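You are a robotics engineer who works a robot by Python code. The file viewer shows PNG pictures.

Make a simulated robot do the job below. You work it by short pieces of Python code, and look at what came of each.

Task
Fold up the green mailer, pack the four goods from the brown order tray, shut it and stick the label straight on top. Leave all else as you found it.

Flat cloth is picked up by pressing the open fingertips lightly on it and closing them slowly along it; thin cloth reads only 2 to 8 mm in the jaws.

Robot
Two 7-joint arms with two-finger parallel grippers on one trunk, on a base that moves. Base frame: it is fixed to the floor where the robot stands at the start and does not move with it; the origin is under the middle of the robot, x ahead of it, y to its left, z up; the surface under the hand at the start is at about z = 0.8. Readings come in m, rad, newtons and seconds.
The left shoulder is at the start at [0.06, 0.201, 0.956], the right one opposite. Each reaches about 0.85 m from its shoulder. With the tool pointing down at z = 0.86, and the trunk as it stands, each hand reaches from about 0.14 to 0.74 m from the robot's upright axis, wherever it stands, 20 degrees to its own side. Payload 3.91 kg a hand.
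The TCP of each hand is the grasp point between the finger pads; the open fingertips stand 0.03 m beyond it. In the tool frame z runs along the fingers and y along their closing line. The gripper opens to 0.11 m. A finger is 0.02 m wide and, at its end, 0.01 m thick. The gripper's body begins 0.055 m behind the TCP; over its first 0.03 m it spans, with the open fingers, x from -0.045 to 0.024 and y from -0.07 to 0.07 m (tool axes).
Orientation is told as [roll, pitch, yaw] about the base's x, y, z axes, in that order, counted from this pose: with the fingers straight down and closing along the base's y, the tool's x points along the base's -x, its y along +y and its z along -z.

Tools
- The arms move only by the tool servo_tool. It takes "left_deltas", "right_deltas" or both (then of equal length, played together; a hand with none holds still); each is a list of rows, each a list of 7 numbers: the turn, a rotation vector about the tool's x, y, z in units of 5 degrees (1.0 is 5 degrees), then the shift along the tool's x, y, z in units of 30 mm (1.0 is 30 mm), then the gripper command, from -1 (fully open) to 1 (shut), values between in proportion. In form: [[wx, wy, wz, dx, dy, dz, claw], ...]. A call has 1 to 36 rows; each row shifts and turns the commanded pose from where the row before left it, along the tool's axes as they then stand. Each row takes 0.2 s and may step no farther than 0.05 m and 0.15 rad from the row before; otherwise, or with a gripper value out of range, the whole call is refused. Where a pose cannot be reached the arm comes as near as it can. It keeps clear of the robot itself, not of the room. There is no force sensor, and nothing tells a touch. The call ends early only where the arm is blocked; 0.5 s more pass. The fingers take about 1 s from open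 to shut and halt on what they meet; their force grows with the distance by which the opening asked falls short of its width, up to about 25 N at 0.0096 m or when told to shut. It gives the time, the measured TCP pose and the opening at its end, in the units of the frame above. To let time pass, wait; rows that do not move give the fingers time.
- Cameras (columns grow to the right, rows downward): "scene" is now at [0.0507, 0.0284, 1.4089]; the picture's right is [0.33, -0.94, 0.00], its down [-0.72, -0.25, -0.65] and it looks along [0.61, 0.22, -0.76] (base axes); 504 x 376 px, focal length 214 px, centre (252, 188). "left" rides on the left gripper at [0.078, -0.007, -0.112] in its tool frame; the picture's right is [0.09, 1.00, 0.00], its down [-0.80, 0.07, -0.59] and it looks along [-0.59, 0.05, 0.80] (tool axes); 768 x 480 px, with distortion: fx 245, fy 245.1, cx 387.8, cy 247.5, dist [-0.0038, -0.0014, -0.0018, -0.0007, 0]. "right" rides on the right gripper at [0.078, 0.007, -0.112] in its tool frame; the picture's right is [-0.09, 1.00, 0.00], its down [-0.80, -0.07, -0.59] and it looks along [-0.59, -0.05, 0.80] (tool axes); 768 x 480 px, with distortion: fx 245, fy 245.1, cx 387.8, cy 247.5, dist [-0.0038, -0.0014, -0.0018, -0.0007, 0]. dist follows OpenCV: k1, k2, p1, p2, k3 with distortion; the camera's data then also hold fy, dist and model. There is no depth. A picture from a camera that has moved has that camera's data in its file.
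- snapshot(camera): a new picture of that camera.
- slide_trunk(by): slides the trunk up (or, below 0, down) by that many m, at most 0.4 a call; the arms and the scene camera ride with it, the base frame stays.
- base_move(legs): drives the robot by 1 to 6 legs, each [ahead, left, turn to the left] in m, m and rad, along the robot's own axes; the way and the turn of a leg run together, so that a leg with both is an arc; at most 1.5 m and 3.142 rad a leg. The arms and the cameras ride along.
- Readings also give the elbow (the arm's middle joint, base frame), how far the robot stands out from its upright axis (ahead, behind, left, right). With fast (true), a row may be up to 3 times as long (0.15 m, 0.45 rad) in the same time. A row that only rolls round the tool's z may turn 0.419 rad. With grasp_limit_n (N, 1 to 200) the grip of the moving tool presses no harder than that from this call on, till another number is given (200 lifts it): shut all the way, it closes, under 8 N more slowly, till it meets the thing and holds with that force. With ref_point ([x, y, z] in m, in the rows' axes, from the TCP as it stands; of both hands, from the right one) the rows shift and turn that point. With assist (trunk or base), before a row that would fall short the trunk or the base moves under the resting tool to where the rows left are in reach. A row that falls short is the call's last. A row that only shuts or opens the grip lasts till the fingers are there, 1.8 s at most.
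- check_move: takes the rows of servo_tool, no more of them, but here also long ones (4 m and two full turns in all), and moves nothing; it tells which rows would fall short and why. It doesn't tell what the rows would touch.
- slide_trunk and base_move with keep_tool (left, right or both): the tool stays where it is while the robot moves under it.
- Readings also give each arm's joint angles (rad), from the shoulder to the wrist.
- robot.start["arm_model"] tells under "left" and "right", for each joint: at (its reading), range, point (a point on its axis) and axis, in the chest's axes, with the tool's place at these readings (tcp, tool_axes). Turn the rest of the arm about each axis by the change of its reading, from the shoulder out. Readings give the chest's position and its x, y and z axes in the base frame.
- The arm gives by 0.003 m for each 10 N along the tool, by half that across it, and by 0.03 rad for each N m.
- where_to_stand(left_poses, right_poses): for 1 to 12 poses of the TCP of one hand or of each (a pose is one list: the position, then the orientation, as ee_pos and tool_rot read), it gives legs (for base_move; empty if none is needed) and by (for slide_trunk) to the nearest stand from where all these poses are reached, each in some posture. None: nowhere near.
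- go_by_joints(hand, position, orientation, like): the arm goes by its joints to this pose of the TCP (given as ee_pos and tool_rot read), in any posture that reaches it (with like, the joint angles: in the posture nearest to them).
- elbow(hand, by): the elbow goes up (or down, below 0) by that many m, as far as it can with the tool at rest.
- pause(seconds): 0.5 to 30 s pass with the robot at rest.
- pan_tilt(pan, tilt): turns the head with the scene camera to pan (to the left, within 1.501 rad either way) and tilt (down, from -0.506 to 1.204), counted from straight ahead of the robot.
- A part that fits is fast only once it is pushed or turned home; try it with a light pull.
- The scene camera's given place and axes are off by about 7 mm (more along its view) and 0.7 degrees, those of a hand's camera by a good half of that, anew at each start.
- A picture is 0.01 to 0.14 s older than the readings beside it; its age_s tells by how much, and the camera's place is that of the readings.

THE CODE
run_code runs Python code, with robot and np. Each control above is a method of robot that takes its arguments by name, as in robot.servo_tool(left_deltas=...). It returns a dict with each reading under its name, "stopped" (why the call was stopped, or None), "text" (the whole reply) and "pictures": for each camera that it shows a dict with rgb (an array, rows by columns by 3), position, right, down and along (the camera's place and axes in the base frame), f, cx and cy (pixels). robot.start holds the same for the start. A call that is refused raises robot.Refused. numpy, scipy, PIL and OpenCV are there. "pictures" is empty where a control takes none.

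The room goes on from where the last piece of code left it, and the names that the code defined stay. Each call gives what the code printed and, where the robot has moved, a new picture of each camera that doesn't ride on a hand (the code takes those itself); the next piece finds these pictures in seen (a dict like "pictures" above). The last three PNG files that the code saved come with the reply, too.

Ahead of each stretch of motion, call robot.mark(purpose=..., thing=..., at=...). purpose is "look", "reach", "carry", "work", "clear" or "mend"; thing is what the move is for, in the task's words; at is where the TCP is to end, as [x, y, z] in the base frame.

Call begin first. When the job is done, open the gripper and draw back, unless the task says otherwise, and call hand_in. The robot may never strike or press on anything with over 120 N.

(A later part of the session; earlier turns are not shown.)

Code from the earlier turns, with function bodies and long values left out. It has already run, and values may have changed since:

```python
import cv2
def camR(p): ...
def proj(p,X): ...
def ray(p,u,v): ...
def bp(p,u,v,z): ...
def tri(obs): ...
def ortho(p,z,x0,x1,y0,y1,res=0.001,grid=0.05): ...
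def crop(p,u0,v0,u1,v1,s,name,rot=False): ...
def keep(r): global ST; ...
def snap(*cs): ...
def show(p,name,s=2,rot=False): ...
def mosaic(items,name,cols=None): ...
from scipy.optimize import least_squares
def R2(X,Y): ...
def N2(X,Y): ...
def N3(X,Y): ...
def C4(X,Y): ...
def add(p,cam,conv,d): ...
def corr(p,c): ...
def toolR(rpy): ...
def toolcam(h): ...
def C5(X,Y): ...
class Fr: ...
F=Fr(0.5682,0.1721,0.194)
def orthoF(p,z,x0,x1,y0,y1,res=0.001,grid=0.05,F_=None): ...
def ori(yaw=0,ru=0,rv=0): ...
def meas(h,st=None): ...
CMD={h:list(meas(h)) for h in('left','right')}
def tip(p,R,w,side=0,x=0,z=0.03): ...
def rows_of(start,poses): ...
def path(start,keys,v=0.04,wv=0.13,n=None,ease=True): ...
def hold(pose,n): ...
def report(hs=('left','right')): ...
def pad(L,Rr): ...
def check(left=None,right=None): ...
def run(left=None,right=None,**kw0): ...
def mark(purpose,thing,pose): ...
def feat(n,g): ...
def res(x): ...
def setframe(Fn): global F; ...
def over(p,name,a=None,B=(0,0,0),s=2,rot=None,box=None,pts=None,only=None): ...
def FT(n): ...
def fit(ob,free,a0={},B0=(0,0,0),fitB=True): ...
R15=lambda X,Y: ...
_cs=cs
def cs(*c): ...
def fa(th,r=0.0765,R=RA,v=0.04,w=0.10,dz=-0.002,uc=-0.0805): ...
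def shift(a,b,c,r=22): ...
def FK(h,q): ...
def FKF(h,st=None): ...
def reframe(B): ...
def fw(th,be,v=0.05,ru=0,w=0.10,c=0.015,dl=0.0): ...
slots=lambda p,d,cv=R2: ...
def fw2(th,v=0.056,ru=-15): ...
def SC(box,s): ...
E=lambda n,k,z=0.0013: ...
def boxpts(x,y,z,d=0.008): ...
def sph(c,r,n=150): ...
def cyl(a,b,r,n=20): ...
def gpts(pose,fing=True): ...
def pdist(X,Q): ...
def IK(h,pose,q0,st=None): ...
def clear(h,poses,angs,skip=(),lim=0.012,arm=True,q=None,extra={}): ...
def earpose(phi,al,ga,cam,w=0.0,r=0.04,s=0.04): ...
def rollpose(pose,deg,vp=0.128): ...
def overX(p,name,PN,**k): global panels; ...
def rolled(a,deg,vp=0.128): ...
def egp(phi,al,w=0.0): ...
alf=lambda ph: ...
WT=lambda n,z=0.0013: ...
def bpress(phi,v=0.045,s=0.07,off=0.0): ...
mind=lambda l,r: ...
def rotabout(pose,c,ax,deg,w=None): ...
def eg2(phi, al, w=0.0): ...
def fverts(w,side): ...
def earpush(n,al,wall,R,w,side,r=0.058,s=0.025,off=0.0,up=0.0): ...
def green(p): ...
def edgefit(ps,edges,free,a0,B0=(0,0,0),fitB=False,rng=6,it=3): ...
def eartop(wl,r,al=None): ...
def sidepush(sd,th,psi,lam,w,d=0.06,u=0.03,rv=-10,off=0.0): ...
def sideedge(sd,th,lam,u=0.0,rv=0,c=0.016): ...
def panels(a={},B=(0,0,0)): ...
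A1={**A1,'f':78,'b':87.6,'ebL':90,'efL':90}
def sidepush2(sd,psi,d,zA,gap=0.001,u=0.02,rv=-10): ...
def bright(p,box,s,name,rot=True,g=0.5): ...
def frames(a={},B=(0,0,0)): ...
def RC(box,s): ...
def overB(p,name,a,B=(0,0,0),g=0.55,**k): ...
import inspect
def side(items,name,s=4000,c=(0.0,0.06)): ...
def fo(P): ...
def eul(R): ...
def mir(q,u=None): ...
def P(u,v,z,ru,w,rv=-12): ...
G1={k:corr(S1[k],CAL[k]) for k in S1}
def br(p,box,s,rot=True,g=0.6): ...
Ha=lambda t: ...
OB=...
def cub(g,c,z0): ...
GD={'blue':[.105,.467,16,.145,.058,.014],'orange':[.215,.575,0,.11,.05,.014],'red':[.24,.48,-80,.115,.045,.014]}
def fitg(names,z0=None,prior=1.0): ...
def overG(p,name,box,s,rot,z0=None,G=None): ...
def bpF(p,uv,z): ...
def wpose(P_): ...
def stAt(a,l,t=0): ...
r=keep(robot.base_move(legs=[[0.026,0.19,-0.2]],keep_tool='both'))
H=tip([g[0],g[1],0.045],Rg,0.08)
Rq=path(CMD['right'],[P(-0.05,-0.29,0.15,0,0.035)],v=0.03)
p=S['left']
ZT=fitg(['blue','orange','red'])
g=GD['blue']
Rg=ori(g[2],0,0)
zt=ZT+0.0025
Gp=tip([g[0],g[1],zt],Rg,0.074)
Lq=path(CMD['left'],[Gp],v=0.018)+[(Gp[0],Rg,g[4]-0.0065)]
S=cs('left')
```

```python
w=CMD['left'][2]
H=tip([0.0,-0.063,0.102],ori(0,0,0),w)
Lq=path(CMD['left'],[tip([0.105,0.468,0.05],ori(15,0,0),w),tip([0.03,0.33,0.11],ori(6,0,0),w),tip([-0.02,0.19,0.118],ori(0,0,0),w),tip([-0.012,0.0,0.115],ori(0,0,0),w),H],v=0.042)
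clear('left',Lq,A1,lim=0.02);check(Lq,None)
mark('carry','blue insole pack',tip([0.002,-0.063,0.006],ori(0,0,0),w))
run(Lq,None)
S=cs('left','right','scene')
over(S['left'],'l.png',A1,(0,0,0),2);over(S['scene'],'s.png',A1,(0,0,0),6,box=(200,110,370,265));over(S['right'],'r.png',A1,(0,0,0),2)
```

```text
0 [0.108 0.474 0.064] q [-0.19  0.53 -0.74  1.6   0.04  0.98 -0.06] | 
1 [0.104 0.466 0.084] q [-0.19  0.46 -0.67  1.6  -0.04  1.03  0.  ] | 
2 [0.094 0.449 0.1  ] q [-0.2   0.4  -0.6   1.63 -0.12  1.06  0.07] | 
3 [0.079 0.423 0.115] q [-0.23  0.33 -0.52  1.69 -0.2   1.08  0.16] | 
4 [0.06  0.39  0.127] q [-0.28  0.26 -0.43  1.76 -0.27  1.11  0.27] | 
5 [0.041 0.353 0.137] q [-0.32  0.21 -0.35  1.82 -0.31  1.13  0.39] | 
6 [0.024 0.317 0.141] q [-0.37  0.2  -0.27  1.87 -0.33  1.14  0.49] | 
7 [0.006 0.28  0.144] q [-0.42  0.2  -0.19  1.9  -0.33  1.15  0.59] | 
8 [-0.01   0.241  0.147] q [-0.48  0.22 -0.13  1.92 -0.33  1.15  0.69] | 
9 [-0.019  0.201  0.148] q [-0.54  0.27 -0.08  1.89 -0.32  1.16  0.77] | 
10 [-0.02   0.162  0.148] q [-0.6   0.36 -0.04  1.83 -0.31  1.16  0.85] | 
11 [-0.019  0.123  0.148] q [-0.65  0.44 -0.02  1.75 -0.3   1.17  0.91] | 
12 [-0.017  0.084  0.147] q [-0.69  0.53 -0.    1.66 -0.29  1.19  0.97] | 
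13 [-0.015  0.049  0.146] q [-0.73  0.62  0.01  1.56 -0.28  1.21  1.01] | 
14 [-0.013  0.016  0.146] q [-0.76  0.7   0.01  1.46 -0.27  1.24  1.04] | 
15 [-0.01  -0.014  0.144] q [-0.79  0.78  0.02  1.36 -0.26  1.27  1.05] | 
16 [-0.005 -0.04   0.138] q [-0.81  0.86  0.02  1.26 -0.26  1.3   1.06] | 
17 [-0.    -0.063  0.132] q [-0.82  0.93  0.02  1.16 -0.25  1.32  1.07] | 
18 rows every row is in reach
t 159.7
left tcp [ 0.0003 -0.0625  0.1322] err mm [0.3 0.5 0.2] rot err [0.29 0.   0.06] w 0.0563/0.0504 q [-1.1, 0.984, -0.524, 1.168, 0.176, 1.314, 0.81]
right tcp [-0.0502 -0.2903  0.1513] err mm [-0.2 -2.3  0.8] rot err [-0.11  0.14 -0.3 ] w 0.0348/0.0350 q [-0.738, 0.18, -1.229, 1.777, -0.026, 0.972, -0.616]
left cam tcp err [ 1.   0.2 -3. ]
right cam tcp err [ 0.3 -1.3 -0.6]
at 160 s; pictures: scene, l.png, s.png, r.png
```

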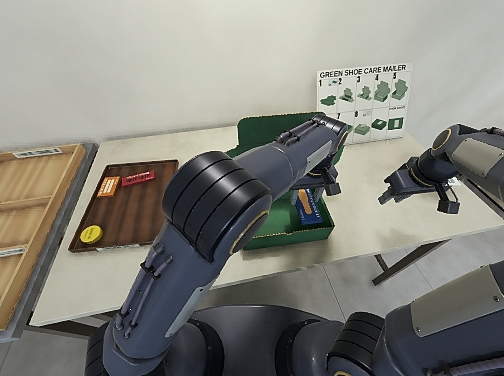

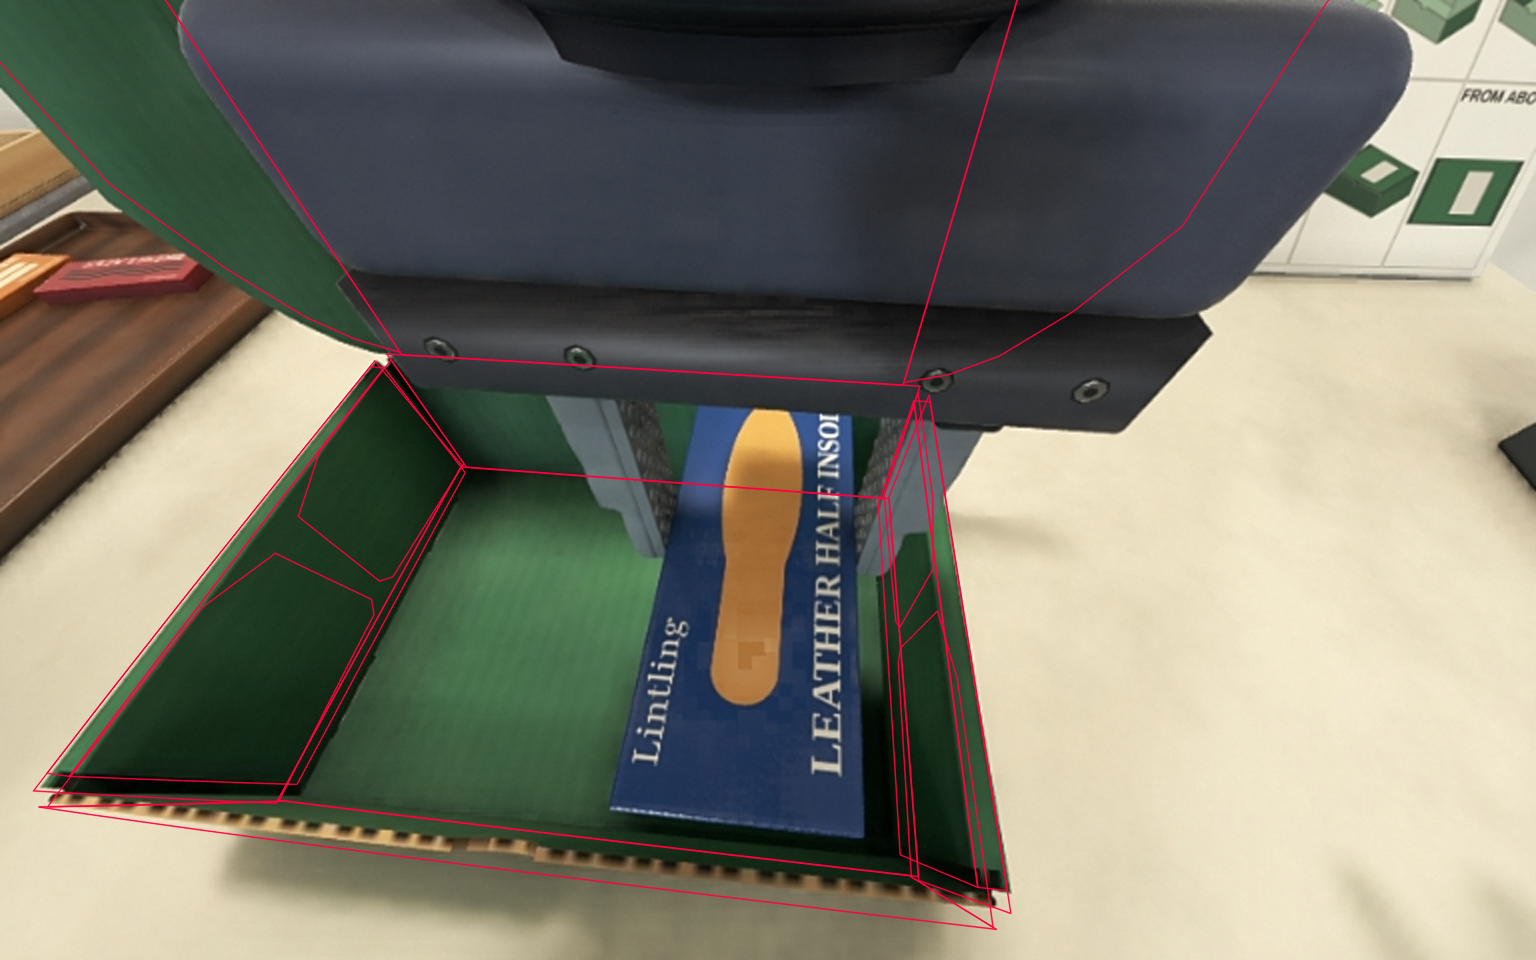

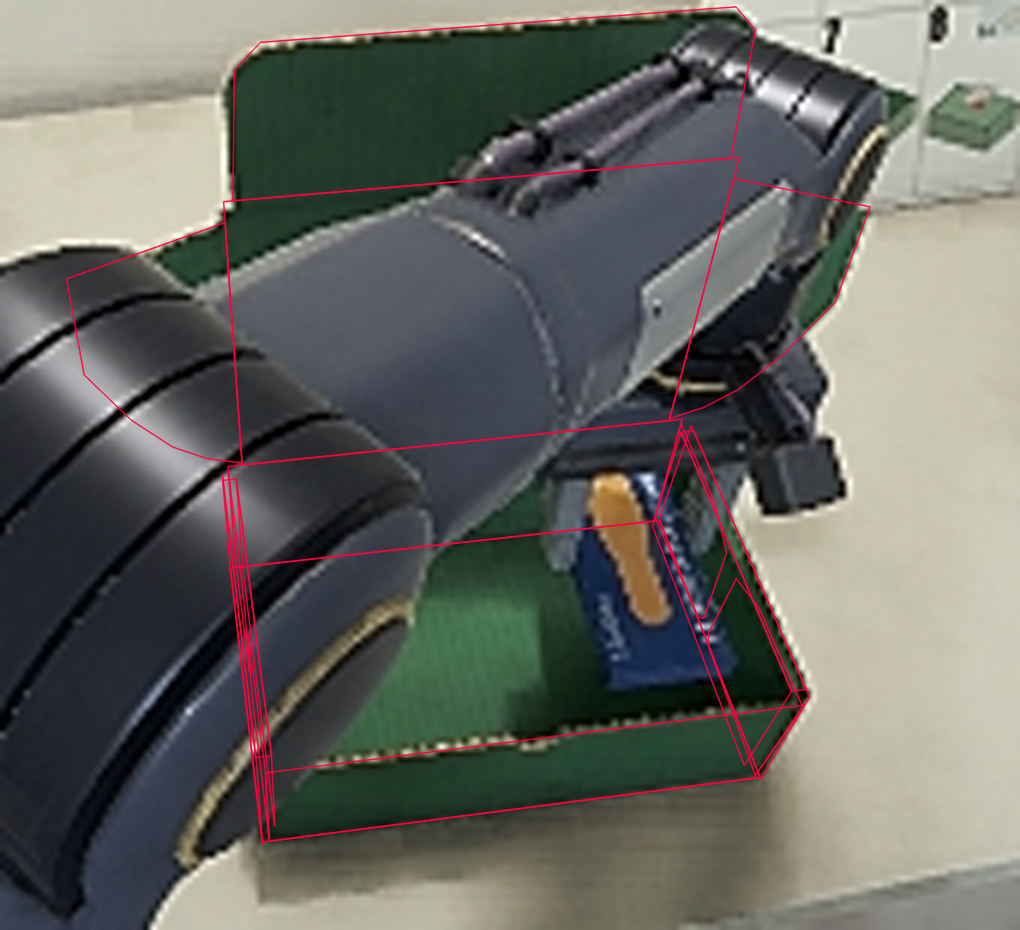

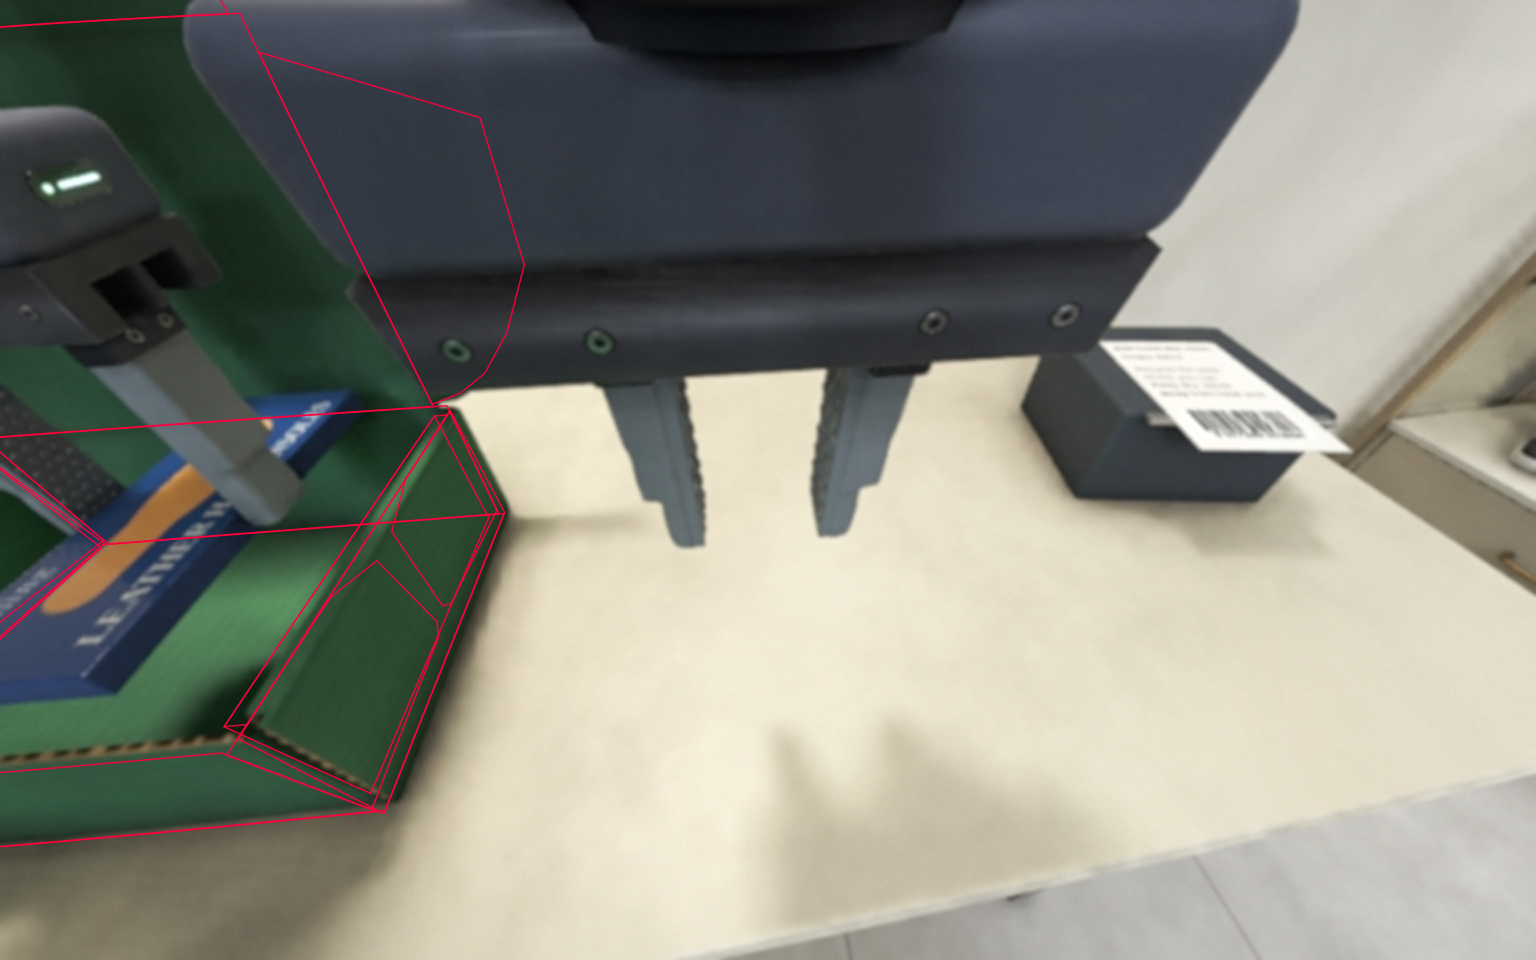

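```python
S160=S
overG(S['scene'],'s.png',(70,150,190,260),9,False,G={k:GD[k] for k in('red','orange','tin')})
w=CMD['left'][2];Pl=tip([0.0015,-0.063,0.0058],ori(-0.3,0,0),w)
mark('carry','blue insole pack',Pl)
run(path(CMD['left'],[Pl],v=0.024)+[(Pl[0],Pl[1],0.068)],None)
S=cs('left');over(S['left'],'b.png',A1,(0.002,-0.001,0),1.5)
g=GD['red'];Rg=ori(g[2],0,0)
H=tip([g[0],g[1],0.045],Rg,0.062)
Lq=path(CMD['left'],[tip([0.0,-0.061,0.085],ori(0,0,0),0.068),tip([-0.012,-0.02,0.112],ori(0,0,0),0.068),tip([-0.015,0.17,0.115],ori(-14,0,0),0.068),tip([0.05,0.35,0.11],ori(-42,0,0),0.062),tip([0.2,0.465,0.08],ori(-70,0,0),0.062),H],v=0.042)
clear('left',Lq,A1,lim=0.02);check(Lq,None);LqR=Lq
```

```text
t 161.6
left tcp [ 0.0025 -0.0629  0.0337] err mm [ 1.   0.1 -2.1] rot err [ 0.46  0.05 -0.15] w 0.0674/0.0680 q [-1.068, 1.105, -0.506, 1.293, 0.222, 1.075, 0.764]
right tcp [-0.0502 -0.2903  0.1512] err mm [-0.2 -2.3  0.7] rot err [-0.11  0.14 -0.3 ] w 0.0348/0.0350 q [-0.737, 0.182, -1.229, 1.778, -0.024, 0.97, -0.618]
left cam tcp err [ 1.1  0.2 -3.6]
0 [ 0.001 -0.063  0.065] q [-1.05  1.05 -0.47  1.26  0.17  1.14  0.8 ] | f-/efR 10, f-/ebR 10, f-/sR 14, f-/iR 7, f-/pR 7
1 [ 0.001 -0.062  0.092] q [-1.04  1.01 -0.44  1.23  0.12  1.2   0.83] | f-/efR 17, f-/ebR 16, f-/sR 14, f-/iR 7, f-/pR 7
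2 [-0.    -0.061  0.115] q [-1.03  0.97 -0.4   1.2   0.08  1.25  0.86] | f-/iR 15, f-/pR 15
3 [-0.008 -0.039  0.136] q [-1.03  0.88 -0.37  1.28  0.03  1.26  0.88] | 
4 [-0.013 -0.006  0.143] q [-1.    0.78 -0.34  1.39 -0.02  1.23  0.86] | 
5 [-0.014  0.028  0.144] q [-0.96  0.69 -0.31  1.5  -0.08  1.2   0.8 ] | 
6 [-0.014  0.066  0.144] q [-0.9   0.59 -0.28  1.61 -0.13  1.17  0.74] | 
7 [-0.015  0.107  0.145] q [-0.84  0.5  -0.26  1.71 -0.18  1.15  0.66] | 
8 [-0.015  0.148  0.145] q [-0.77  0.4  -0.25  1.8  -0.22  1.14  0.57] | 
9 [-0.014  0.189  0.145] q [-0.68  0.32 -0.24  1.86 -0.26  1.14  0.43] | 
10 [-0.006  0.23   0.144] q [-0.58  0.25 -0.23  1.9  -0.3   1.14  0.24] | 
11 [0.009 0.272 0.143] q [-0.46  0.22 -0.23  1.89 -0.32  1.14  0.02] | 
12 [0.027 0.31  0.142] q [-0.35  0.21 -0.23  1.85 -0.33  1.15 -0.2 ] | 
13 [0.046 0.344 0.14 ] q [-0.23  0.23 -0.22  1.79 -0.33  1.15 -0.42] | 
14 [0.067 0.372 0.138] q [-0.13  0.26 -0.21  1.72 -0.32  1.16 -0.61] | 
15 [0.095 0.398 0.134] q [-0.03  0.33 -0.18  1.61 -0.31  1.18 -0.79] | 
16 [0.126 0.421 0.129] q [ 0.05  0.41 -0.15  1.48 -0.3   1.21 -0.95] | 
17 [0.156 0.44  0.123] q [ 0.13  0.49 -0.12  1.34 -0.3   1.24 -1.09] | 
18 [0.183 0.456 0.116] q [ 0.18  0.58 -0.09  1.21 -0.3   1.28 -1.21] | 
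19 [0.205 0.468 0.107] q [ 0.22  0.66 -0.07  1.09 -0.3   1.31 -1.31] | 
20 [0.225 0.477 0.092] q [ 0.26  0.74 -0.05  0.99 -0.31  1.33 -1.38] | 
21 [0.242 0.484 0.075] q [ 0.28  0.81 -0.03  0.89 -0.32  1.34 -1.44] | 
22 rows every row is in reach
at 162 s; pictures: scene, s.png, b.png
```

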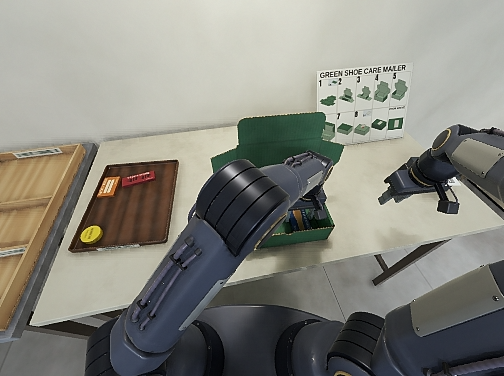

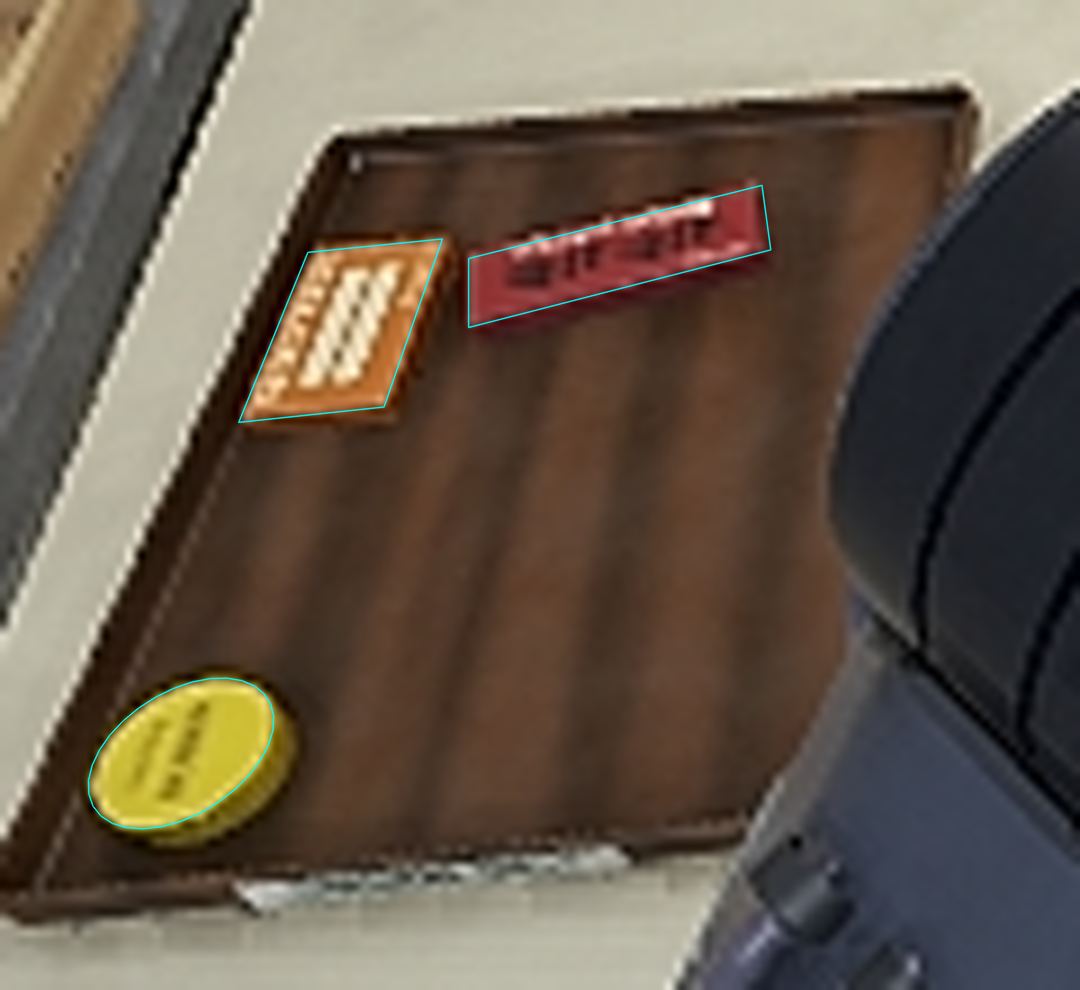

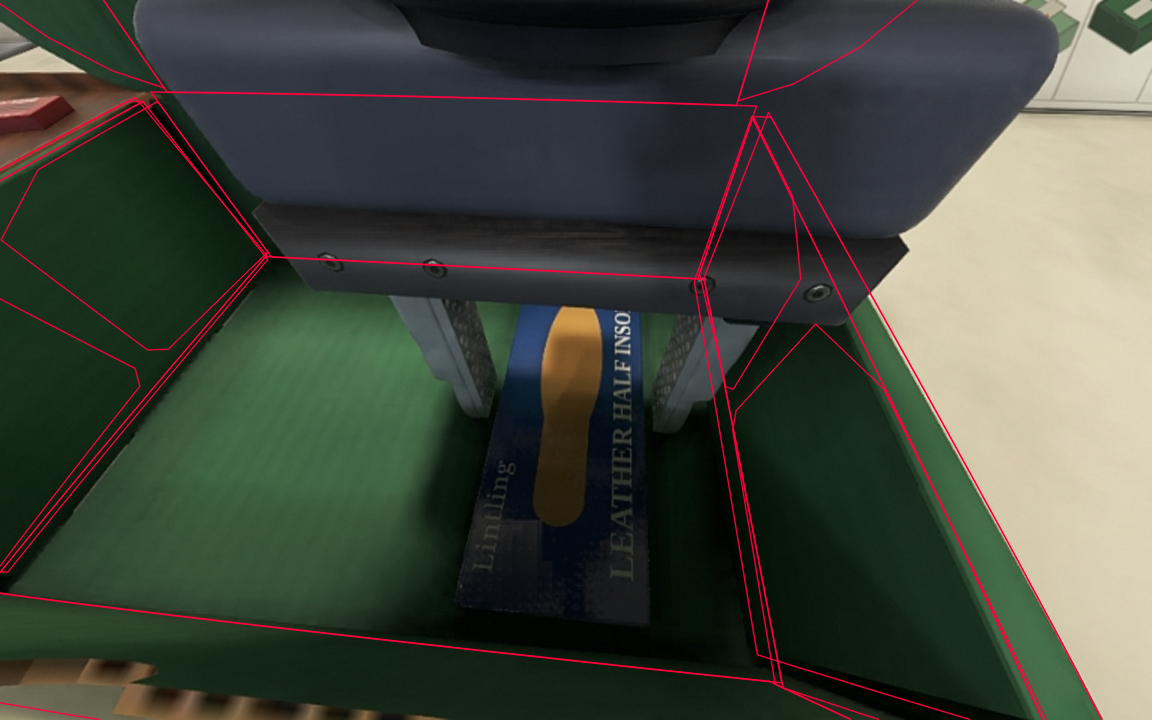

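```python
mark('reach','red laces pack',tip([g[0],g[1],0.008],Rg,0.062))
run(LqR,None)
S=cs('left','scene')
overG(S['left'],'l.png',(0,0,768,480),2,True,G={k:GD[k] for k in('red','orange','tin')})
```

```text
t 167.1
left tcp [0.2425 0.4839 0.075 ] err mm [0.6 0.2 0. ] rot err [ 0.14 -0.08  0.23] w 0.0624/0.0620 q [0.082, 0.841, -0.496, 0.904, 0.042, 1.311, -1.602]
right tcp [-0.0498 -0.2891  0.1524] err mm [ 0.2 -1.1  1.9] rot err [-0.22  0.14 -0.33] w 0.0348/0.0350 q [-0.737, 0.18, -1.229, 1.778, -0.026, 0.97, -0.618]
left cam tcp err [1.2 1.5 0.1]
at 167 s; pictures: scene, l.png
```

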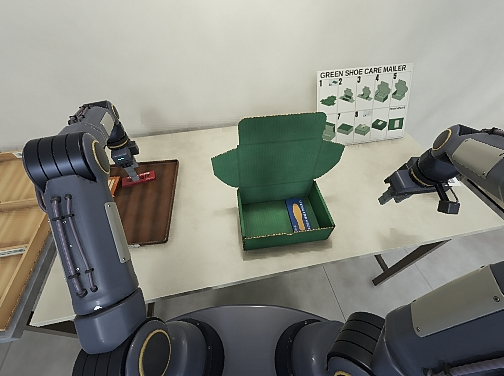

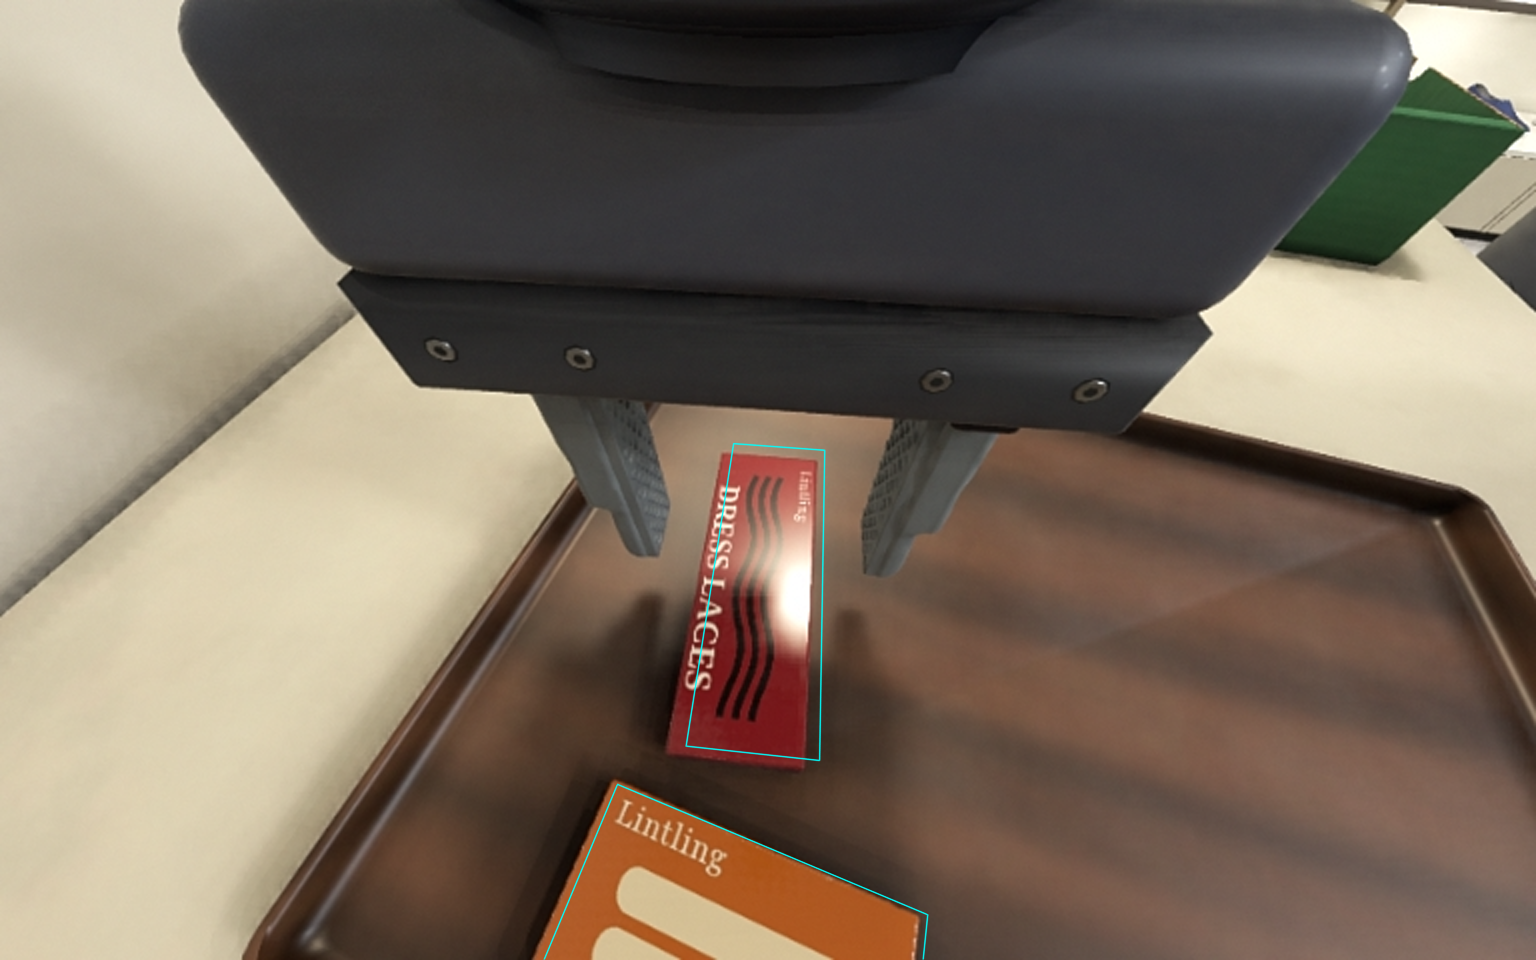

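```python
p=S['left']
new=[(p,(-1,1,1),R2(666,752)),(p,(-1,-1,1),R2(803,768)),(p,(1,-1,1),R2(817,459)),(p,(1,1,1),R2(722,452))]
OB['red']+=new*3
OB['orange']+=[(p,(1,-1,1),R2(613,780)),(p,(-1,-1,1),R2(920,915))]*2
ZT=fitg(['blue','orange','red'])
for q,c,uv in new: print(bpF(p,uv,ZT+GD['red'][5]).round(4),cub(GD['red'],c,ZT).round(4))
g=GD['red'];Rg=ori(g[2],0,0);zt=0.0078
Gp=tip([g[0],g[1],zt],Rg,0.058)
mark('reach','red laces pack',Gp)
w=g[4]-0.0065
run(path(CMD['left'],[Gp],v=0.018)+[(Gp[0],Rg,w)],None)
S=cs('left');overG(S['left'],'l.png',(0,0,768,480),1.5,True,G={k:GD[k] for k in('red','orange')})
```

```text
z0 0.0044 rms 0.61
blue [ 0.11    0.4777 15.7295  0.1479  0.0569  0.0111]
orange [ 0.2199  0.588  -0.2333  0.0901  0.0556  0.0102]
red [  0.2455   0.4879 -77.0935   0.1145   0.0413   0.0121]
[0.2531 0.5483 0.0164] [0.2529 0.5483 0.0164]
[0.213  0.539  0.0164] [0.2126 0.5391 0.0164]
[0.2381 0.4272 0.0164] [0.2382 0.4275 0.0164]
[0.2785 0.4369 0.0164] [0.2785 0.4367 0.0164]
t 169.0
left tcp [0.2457 0.4884 0.0378] err mm [0.2 0.5 0. ] rot err [ 0.14  0.15 -0.19] w 0.0404/0.0348 q [0.117, 0.892, -0.476, 0.922, 0.045, 1.243, -1.625]
right tcp [-0.0498 -0.2891  0.1524] err mm [ 0.2 -1.1  1.9] rot err [-0.22  0.14 -0.33] w 0.0348/0.0350 q [-0.737, 0.18, -1.229, 1.778, -0.026, 0.97, -0.618]
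left cam tcp err [ 0.8  0.4 -1.8]
at 169 s; pictures: scene, l.png
```

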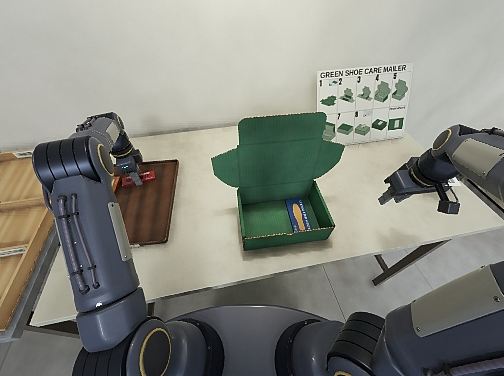

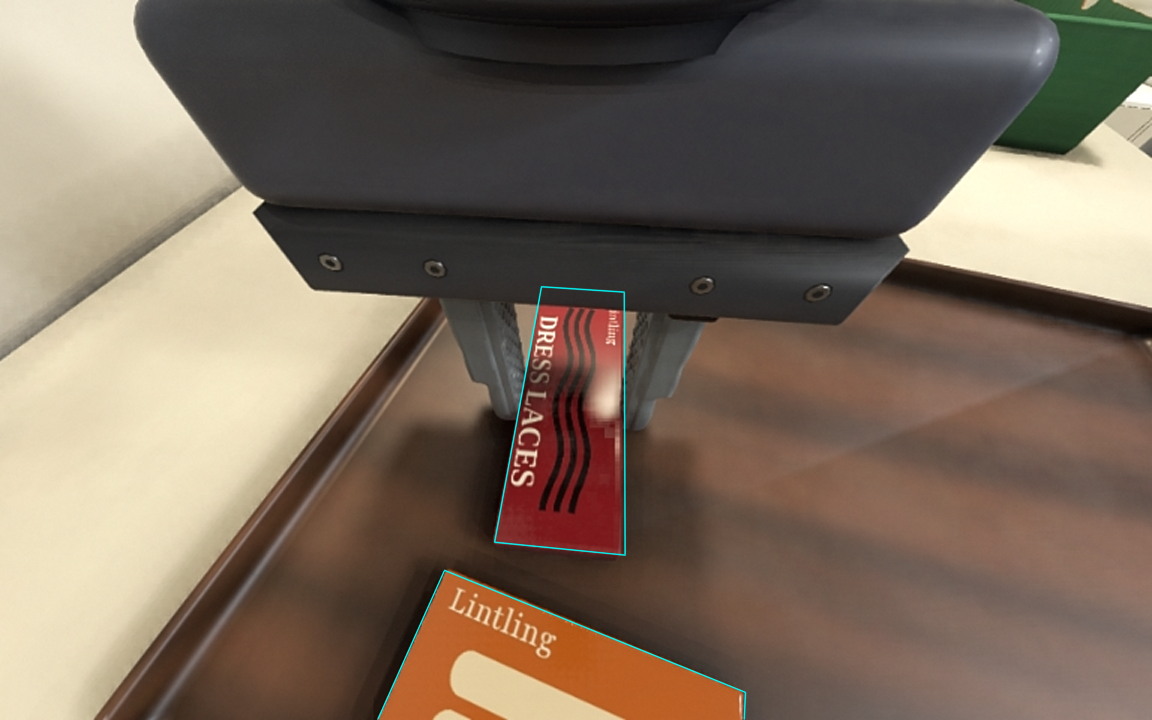

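```python
w=CMD['left'][2];Pl=tip([0.003,-0.063,0.0198],ori(0,0,0),w)
Lq=path(CMD['left'],[tip([0.235,0.482,0.045],ori(-76,0,0),w),tip([0.17,0.45,0.09],ori(-63,0,0),w),tip([0.045,0.34,0.113],ori(-38,0,0),w),tip([-0.015,0.17,0.117],ori(-12,0,0),w),tip([-0.01,-0.015,0.113],ori(0,0,0),w),tip([0.001,-0.061,0.082],ori(0,0,0),w)],v=0.042)
Lq+=path(Lq[-1],[Pl],v=0.024)
clear('left',Lq,A1,lim=0.015,arm=False);check(Lq,None)
mark('carry','red laces pack',Pl)
run(Lq+[(Pl[0],Pl[1],0.054)],None)
S=cs('left');show(S['left'],'l.png',1.5,True)
```

```text
0 [0.24  0.485 0.062]  | 
1 [0.23  0.479 0.082]  | 
2 [0.209 0.47  0.101]  | 
3 [0.182 0.457 0.116]  | 
4 [0.155 0.44  0.124]  | 
5 [0.125 0.42  0.131]  | 
6 [0.094 0.395 0.137]  | 
7 [0.066 0.367 0.141]  | 
8 [0.043 0.337 0.143]  | 
9 [0.024 0.303 0.145]  | 
10 [0.007 0.264 0.146]  | 
11 [-0.007  0.224  0.147]  | 
12 [-0.014  0.184  0.147]  | 
13 [-0.015  0.146  0.147]  | 
14 [-0.014  0.107  0.147]  | 
15 [-0.014  0.07   0.146]  | 
16 [-0.012  0.036  0.145]  | 
17 [-0.011  0.005  0.144]  | 
18 [-0.009 -0.021  0.142]  | 
19 [-0.005 -0.043  0.129]  | 
20 [ 0.001 -0.061  0.112]  | 
21 [ 0.001 -0.061  0.099]  | 
22 [ 0.002 -0.062  0.081]  | 
23 [ 0.003 -0.063  0.063]  | 
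24 [ 0.003 -0.063  0.05 ]  | 
25 rows every row is in reach
t 175.5
left tcp [ 0.0065 -0.0635  0.0473] err mm [ 3.5 -0.5 -2.5] rot err [ 0.46 -0.34  0.06] w 0.0544/0.0540 q [-1.073, 1.091, -0.52, 1.267, 0.22, 1.112, 0.771]
right tcp [-0.0508 -0.2886  0.1511] err mm [-0.8 -0.6  0.6] rot err [-0.11  0.14 -0.3 ] w 0.0348/0.0350 q [-0.738, 0.18, -1.229, 1.777, -0.026, 0.972, -0.616]
left cam tcp err [ 2.3 -0.2 -3. ]
at 175 s; pictures: scene, l.png
```

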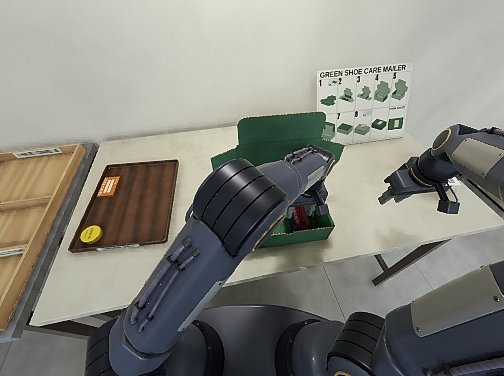

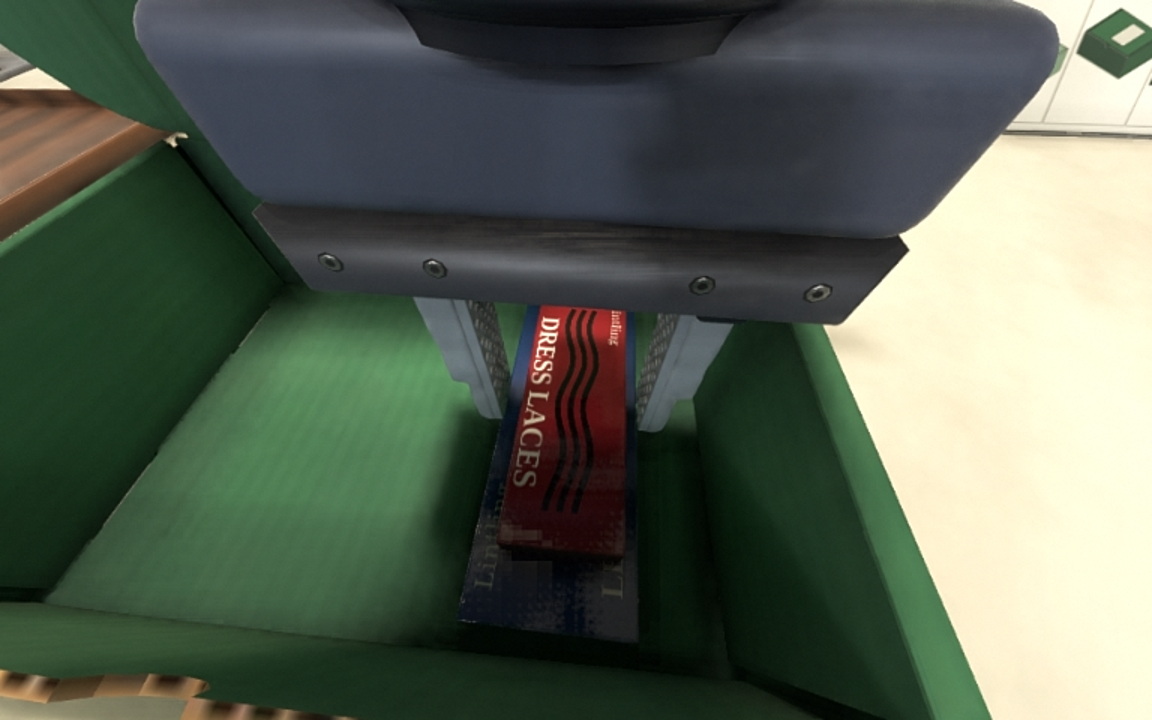

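```python
g=GD['orange'];Rg=ori(90+g[2],0,0)
H=tip([g[0],g[1],0.04],Rg,0.108)
Lq=path(CMD['left'],[tip([0.002,-0.061,0.085],ori(0,0,0),0.054),tip([-0.012,-0.02,0.112],ori(0,0,0),0.056),tip([-0.02,0.17,0.117],ori(14,0,0),0.07),tip([0.04,0.38,0.11],ori(48,0,0),0.095),tip([0.18,0.555,0.075],ori(84,0,0),0.108),H],v=0.044)
clear('left',Lq,A1,lim=0.02,arm=False);check(Lq,None)
mark('reach','orange heel grips pack',tip([g[0],g[1],0.007],Rg,0.1))
run(Lq,None)
S=cs('left','scene');overG(S['left'],'l.png',(0,0,768,480),2,True,G={k:GD[k] for k in('tin','orange')})
```

```text
0 [ 0.003 -0.063  0.08 ]  | f-/efR 18, f-/ebR 17, f-/iR 14, f-/pR 14
1 [ 0.002 -0.062  0.107]  | 
2 [-0.003 -0.051  0.129]  | 
3 [-0.012 -0.018  0.142]  | 
4 [-0.015  0.016  0.144]  | 
5 [-0.017  0.054  0.145]  | 
6 [-0.019  0.096  0.146]  | 
7 [-0.02   0.139  0.147]  | 
8 [-0.02   0.182  0.147]  | 
9 [-0.014  0.226  0.146]  | 
10 [-0.003  0.27   0.145]  | 
11 [0.012 0.313 0.144]  | 
12 [0.029 0.354 0.142]  | 
13 [0.046 0.392 0.139]  | 
14 [0.067 0.427 0.136]  | 
15 [0.091 0.461 0.131]  | 
16 [0.117 0.491 0.125]  | 
17 [0.142 0.518 0.118]  | 
18 [0.165 0.541 0.111]  | 
19 [0.185 0.56  0.102]  | 
20 [0.204 0.576 0.087]  | 
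21 [0.22  0.588 0.07 ]  | 
22 rows every row is in reach
t 180.3
left tcp [0.2208 0.5899 0.0715] err mm [0.9 1.8 1.5] rot err [0.29 0.06 0.14] w 0.1052/0.1080 q [0.145, 0.93, -0.937, 0.812, 0.45, 1.391, 0.951]
right tcp [-0.0504 -0.2892  0.1509] err mm [-0.4 -1.2  0.4] rot err [-0.22  0.14 -0.33] w 0.0348/0.0350 q [-0.738, 0.178, -1.23, 1.778, -0.028, 0.97, -0.616]
left cam tcp err [ 2.3  2.  -0.9]
at 180 s; pictures: scene, l.png
```

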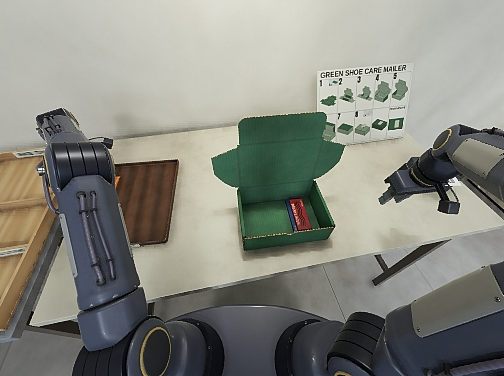

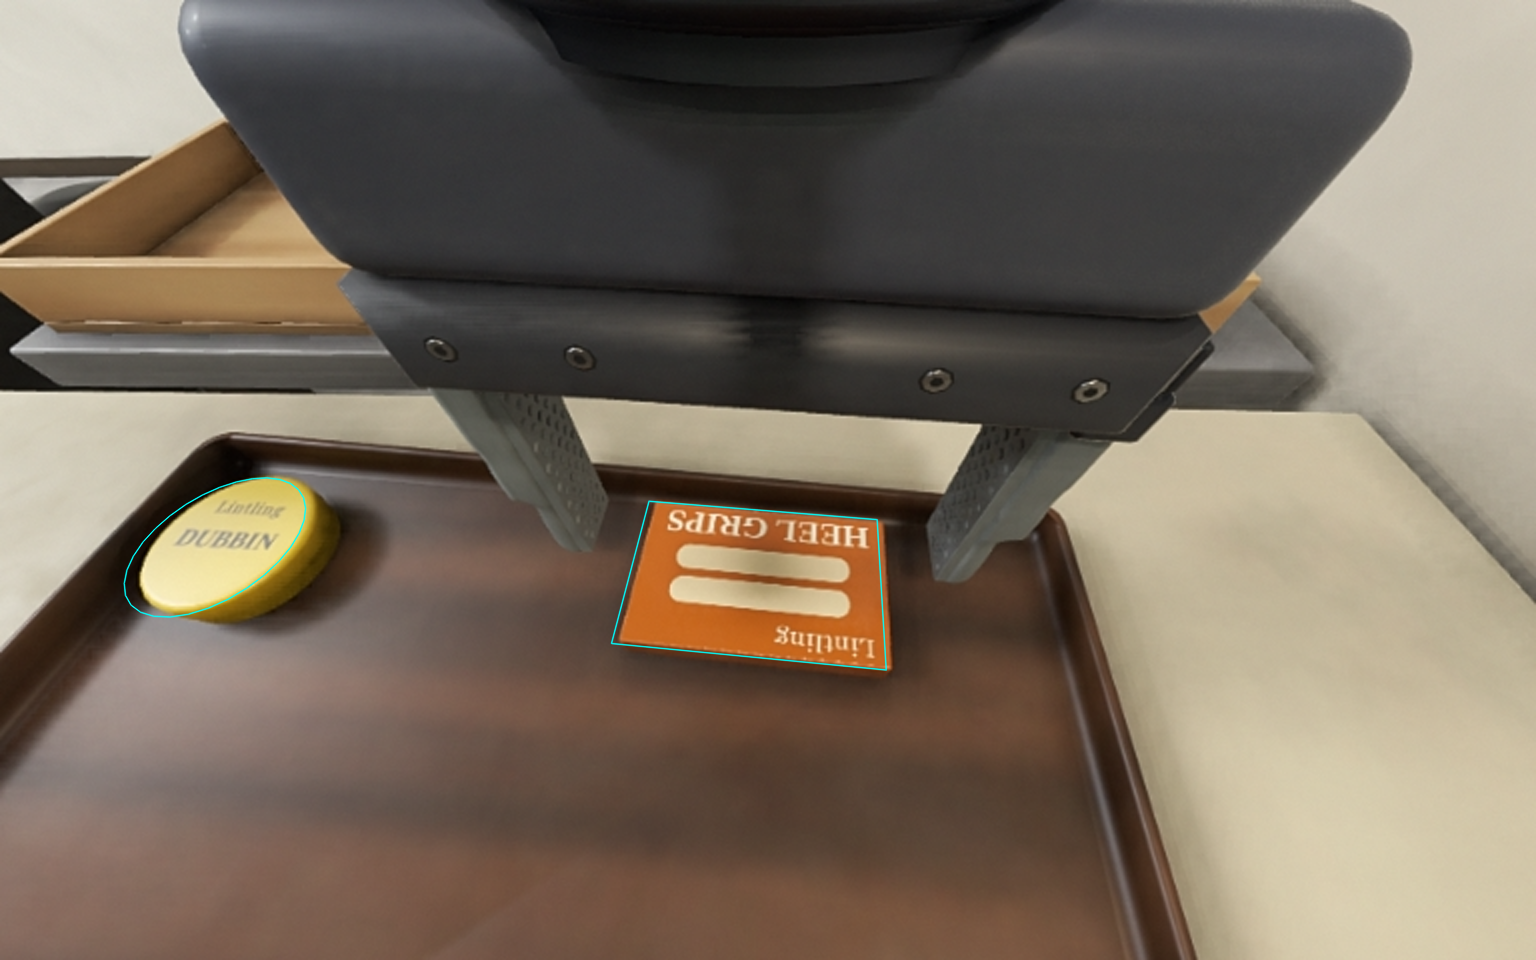

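```python
Gp=tip([0.2205,0.587,0.0075],Rg,0.108);w=0.0835
run(path(CMD['left'],[Gp],v=0.016)+[(Gp[0],Rg,w)],None)
S=cs('left');overG(S['left'],'l.png',(0,0,768,480),1.5,True,G={k:GD[k] for k in('tin','orange')})
Pl=tip([0.023,0.039,0.0078],ori(0,0,0),w)
Lq=path(CMD['left'],[tip([0.213,0.579,0.045],ori(89,0,0),w),tip([0.16,0.52,0.088],ori(76,0,0),w),tip([0.045,0.37,0.112],ori(44,0,0),w),tip([0.0,0.21,0.117],ori(13,0,0),w),tip([0.01,0.085,0.113],ori(0,0,0),w),tip([0.02,0.041,0.085],ori(0,0,0),w)],v=0.042)
Lq+=path(Lq[-1],[Pl],v=0.024)
clear('left',Lq,A1,lim=0.015,arm=False);check(Lq,None)
```

```text
t 182.7
left tcp [0.2223 0.5878 0.0379] err mm [1.8 0.8 0.4] rot err [ 0.34 -0.    0.08] w 0.0879/0.0835 q [0.154, 0.967, -0.918, 0.852, 0.461, 1.318, 0.944]
right tcp [-0.0503 -0.2892  0.1508] err mm [-0.3 -1.2  0.3] rot err [-0.22  0.14 -0.33] w 0.0348/0.0350 q [-0.738, 0.178, -1.23, 1.777, -0.028, 0.97, -0.616]
left cam tcp err [ 2.4 -0.3  0. ]
0 [0.217 0.583 0.062]  | 
1 [0.209 0.575 0.082]  | 
2 [0.194 0.558 0.099]  | 
3 [0.172 0.534 0.113]  | 
4 [0.151 0.51  0.121]  | 
5 [0.127 0.483 0.128]  | 
6 [0.102 0.454 0.133]  | 
7 [0.076 0.423 0.138]  | 
8 [0.055 0.39  0.141]  | 
9 [0.039 0.356 0.143]  | 
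10 [0.024 0.32  0.144]  | 
11 [0.012 0.284 0.146]  | 
12 [0.003 0.247 0.147]  | 
13 [0.    0.211 0.147]  | 
14 [0.001 0.175 0.147]  | 
15 [0.004 0.141 0.146]  | 
16 [0.007 0.109 0.145]  | 
17 [0.01  0.082 0.143]  | 
18 [0.015 0.06  0.131]  | 
19 [0.02  0.041 0.115]  | 
20 [0.02  0.041 0.102]  | 
21 [0.021 0.04  0.086]  | 
22 [0.022 0.04  0.067]  | 
23 [0.023 0.039 0.05 ]  | 
24 [0.023 0.039 0.038]  | rail/iL 13, rail/pL 13, f+/table 8, f-/table 8
25 rows every row is in reach
at 183 s; pictures: scene, l.png
```

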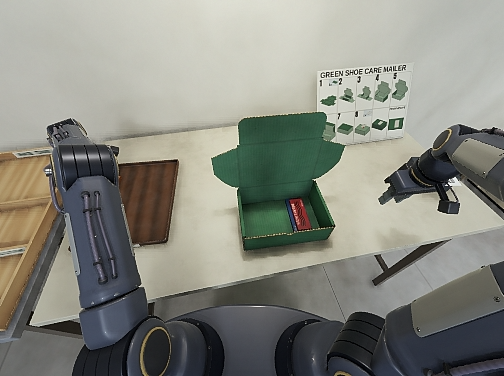

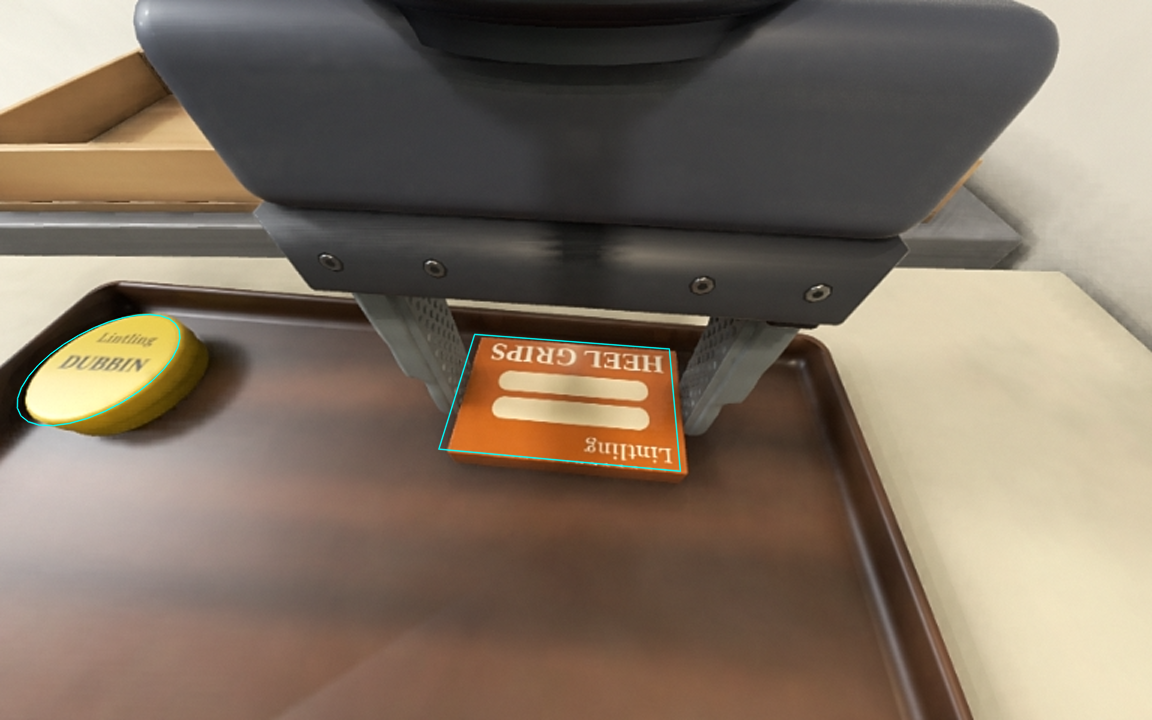

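```python
Pl=tip([0.023,0.039,0.0082],ori(0,0,0),w);Lq[-1]=Pl
mark('carry','orange heel grips pack',Pl)
run(Lq+[(Pl[0],Pl[1],0.099)],None)
S=cs('left');show(S['left'],'l.png',1.5,True)
# tin: refit from the three hand pictures
def tinfit(pics):
    obs=[]
    for p in pics:
        x=p['rgb'].astype(int);m=((x[...,0]>120)&(x[...,1]>100)&(x[...,0]-x[...,2]>70)&(x[...,1]>0.74*x[...,0])).astype(np.uint8)
        c=proj(p,F.w([0.024,0.582,0.015]));yy,xx=np.mgrid[:480,:768];m[np.hypot(xx-c[0],yy-c[1])>95]=0
        m=cv2.morphologyEx(m,cv2.MORPH_OPEN,np.ones((3,3),np.uint8))
        cn=max(cv2.findContours(m,cv2.RETR_EXTERNAL,cv2.CHAIN_APPROX_NONE)[0],key=len);obs.append((p,cv2.convexHull(cn)[:,0].astype(float)))
    th=np.linspace(0,2*np.pi,24,endpoint=False);dirs=np.c_[np.cos(th),np.sin(th)];t=np.linspace(0,2*np.pi,90)
    def r(x):
        o=[]
        for p,h in obs:
            X=np.vstack([np.c_[x[0]+x[2]/2*np.cos(t),x[1]+x[2]/2*np.sin(t),np.full(90,z)] for z in(0.0055,x[3]-0.001)])
            o+=list((proj(p,F.w(X))@dirs.T).max(0)-(h@dirs.T).max(0)-0.5)
        return np.array(o)
    q=least_squares(r,[.024,.582,.056,.021],loss='soft_l1');print(q.x.round(4),np.abs(q.fun).mean().round(2));return q.x
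x=tinfit([Ha(153.0)['left'],Ha(154.9)['left'],Ha(180.3)['left'],G1['left']])
```

```text
t 188.2
left tcp [0.0234 0.0377 0.0367] err mm [ 0.4 -1.3 -1.5] rot err [ 0.    0.23 -0.05] w 0.0988/0.0990 q [-0.997, 0.925, -0.571, 1.569, 0.195, 0.948, 0.592]
right tcp [-0.0501 -0.2895  0.152 ] err mm [-0.1 -1.5  1.5] rot err [-0.11  0.14 -0.3 ] w 0.0348/0.0350 q [-0.737, 0.18, -1.229, 1.777, -0.026, 0.97, -0.618]
left cam tcp err [ 0.8  0.2 -3. ]
[0.0238 0.587  0.0537 0.0188] 2.69
at 188 s; pictures: scene, l.png
```

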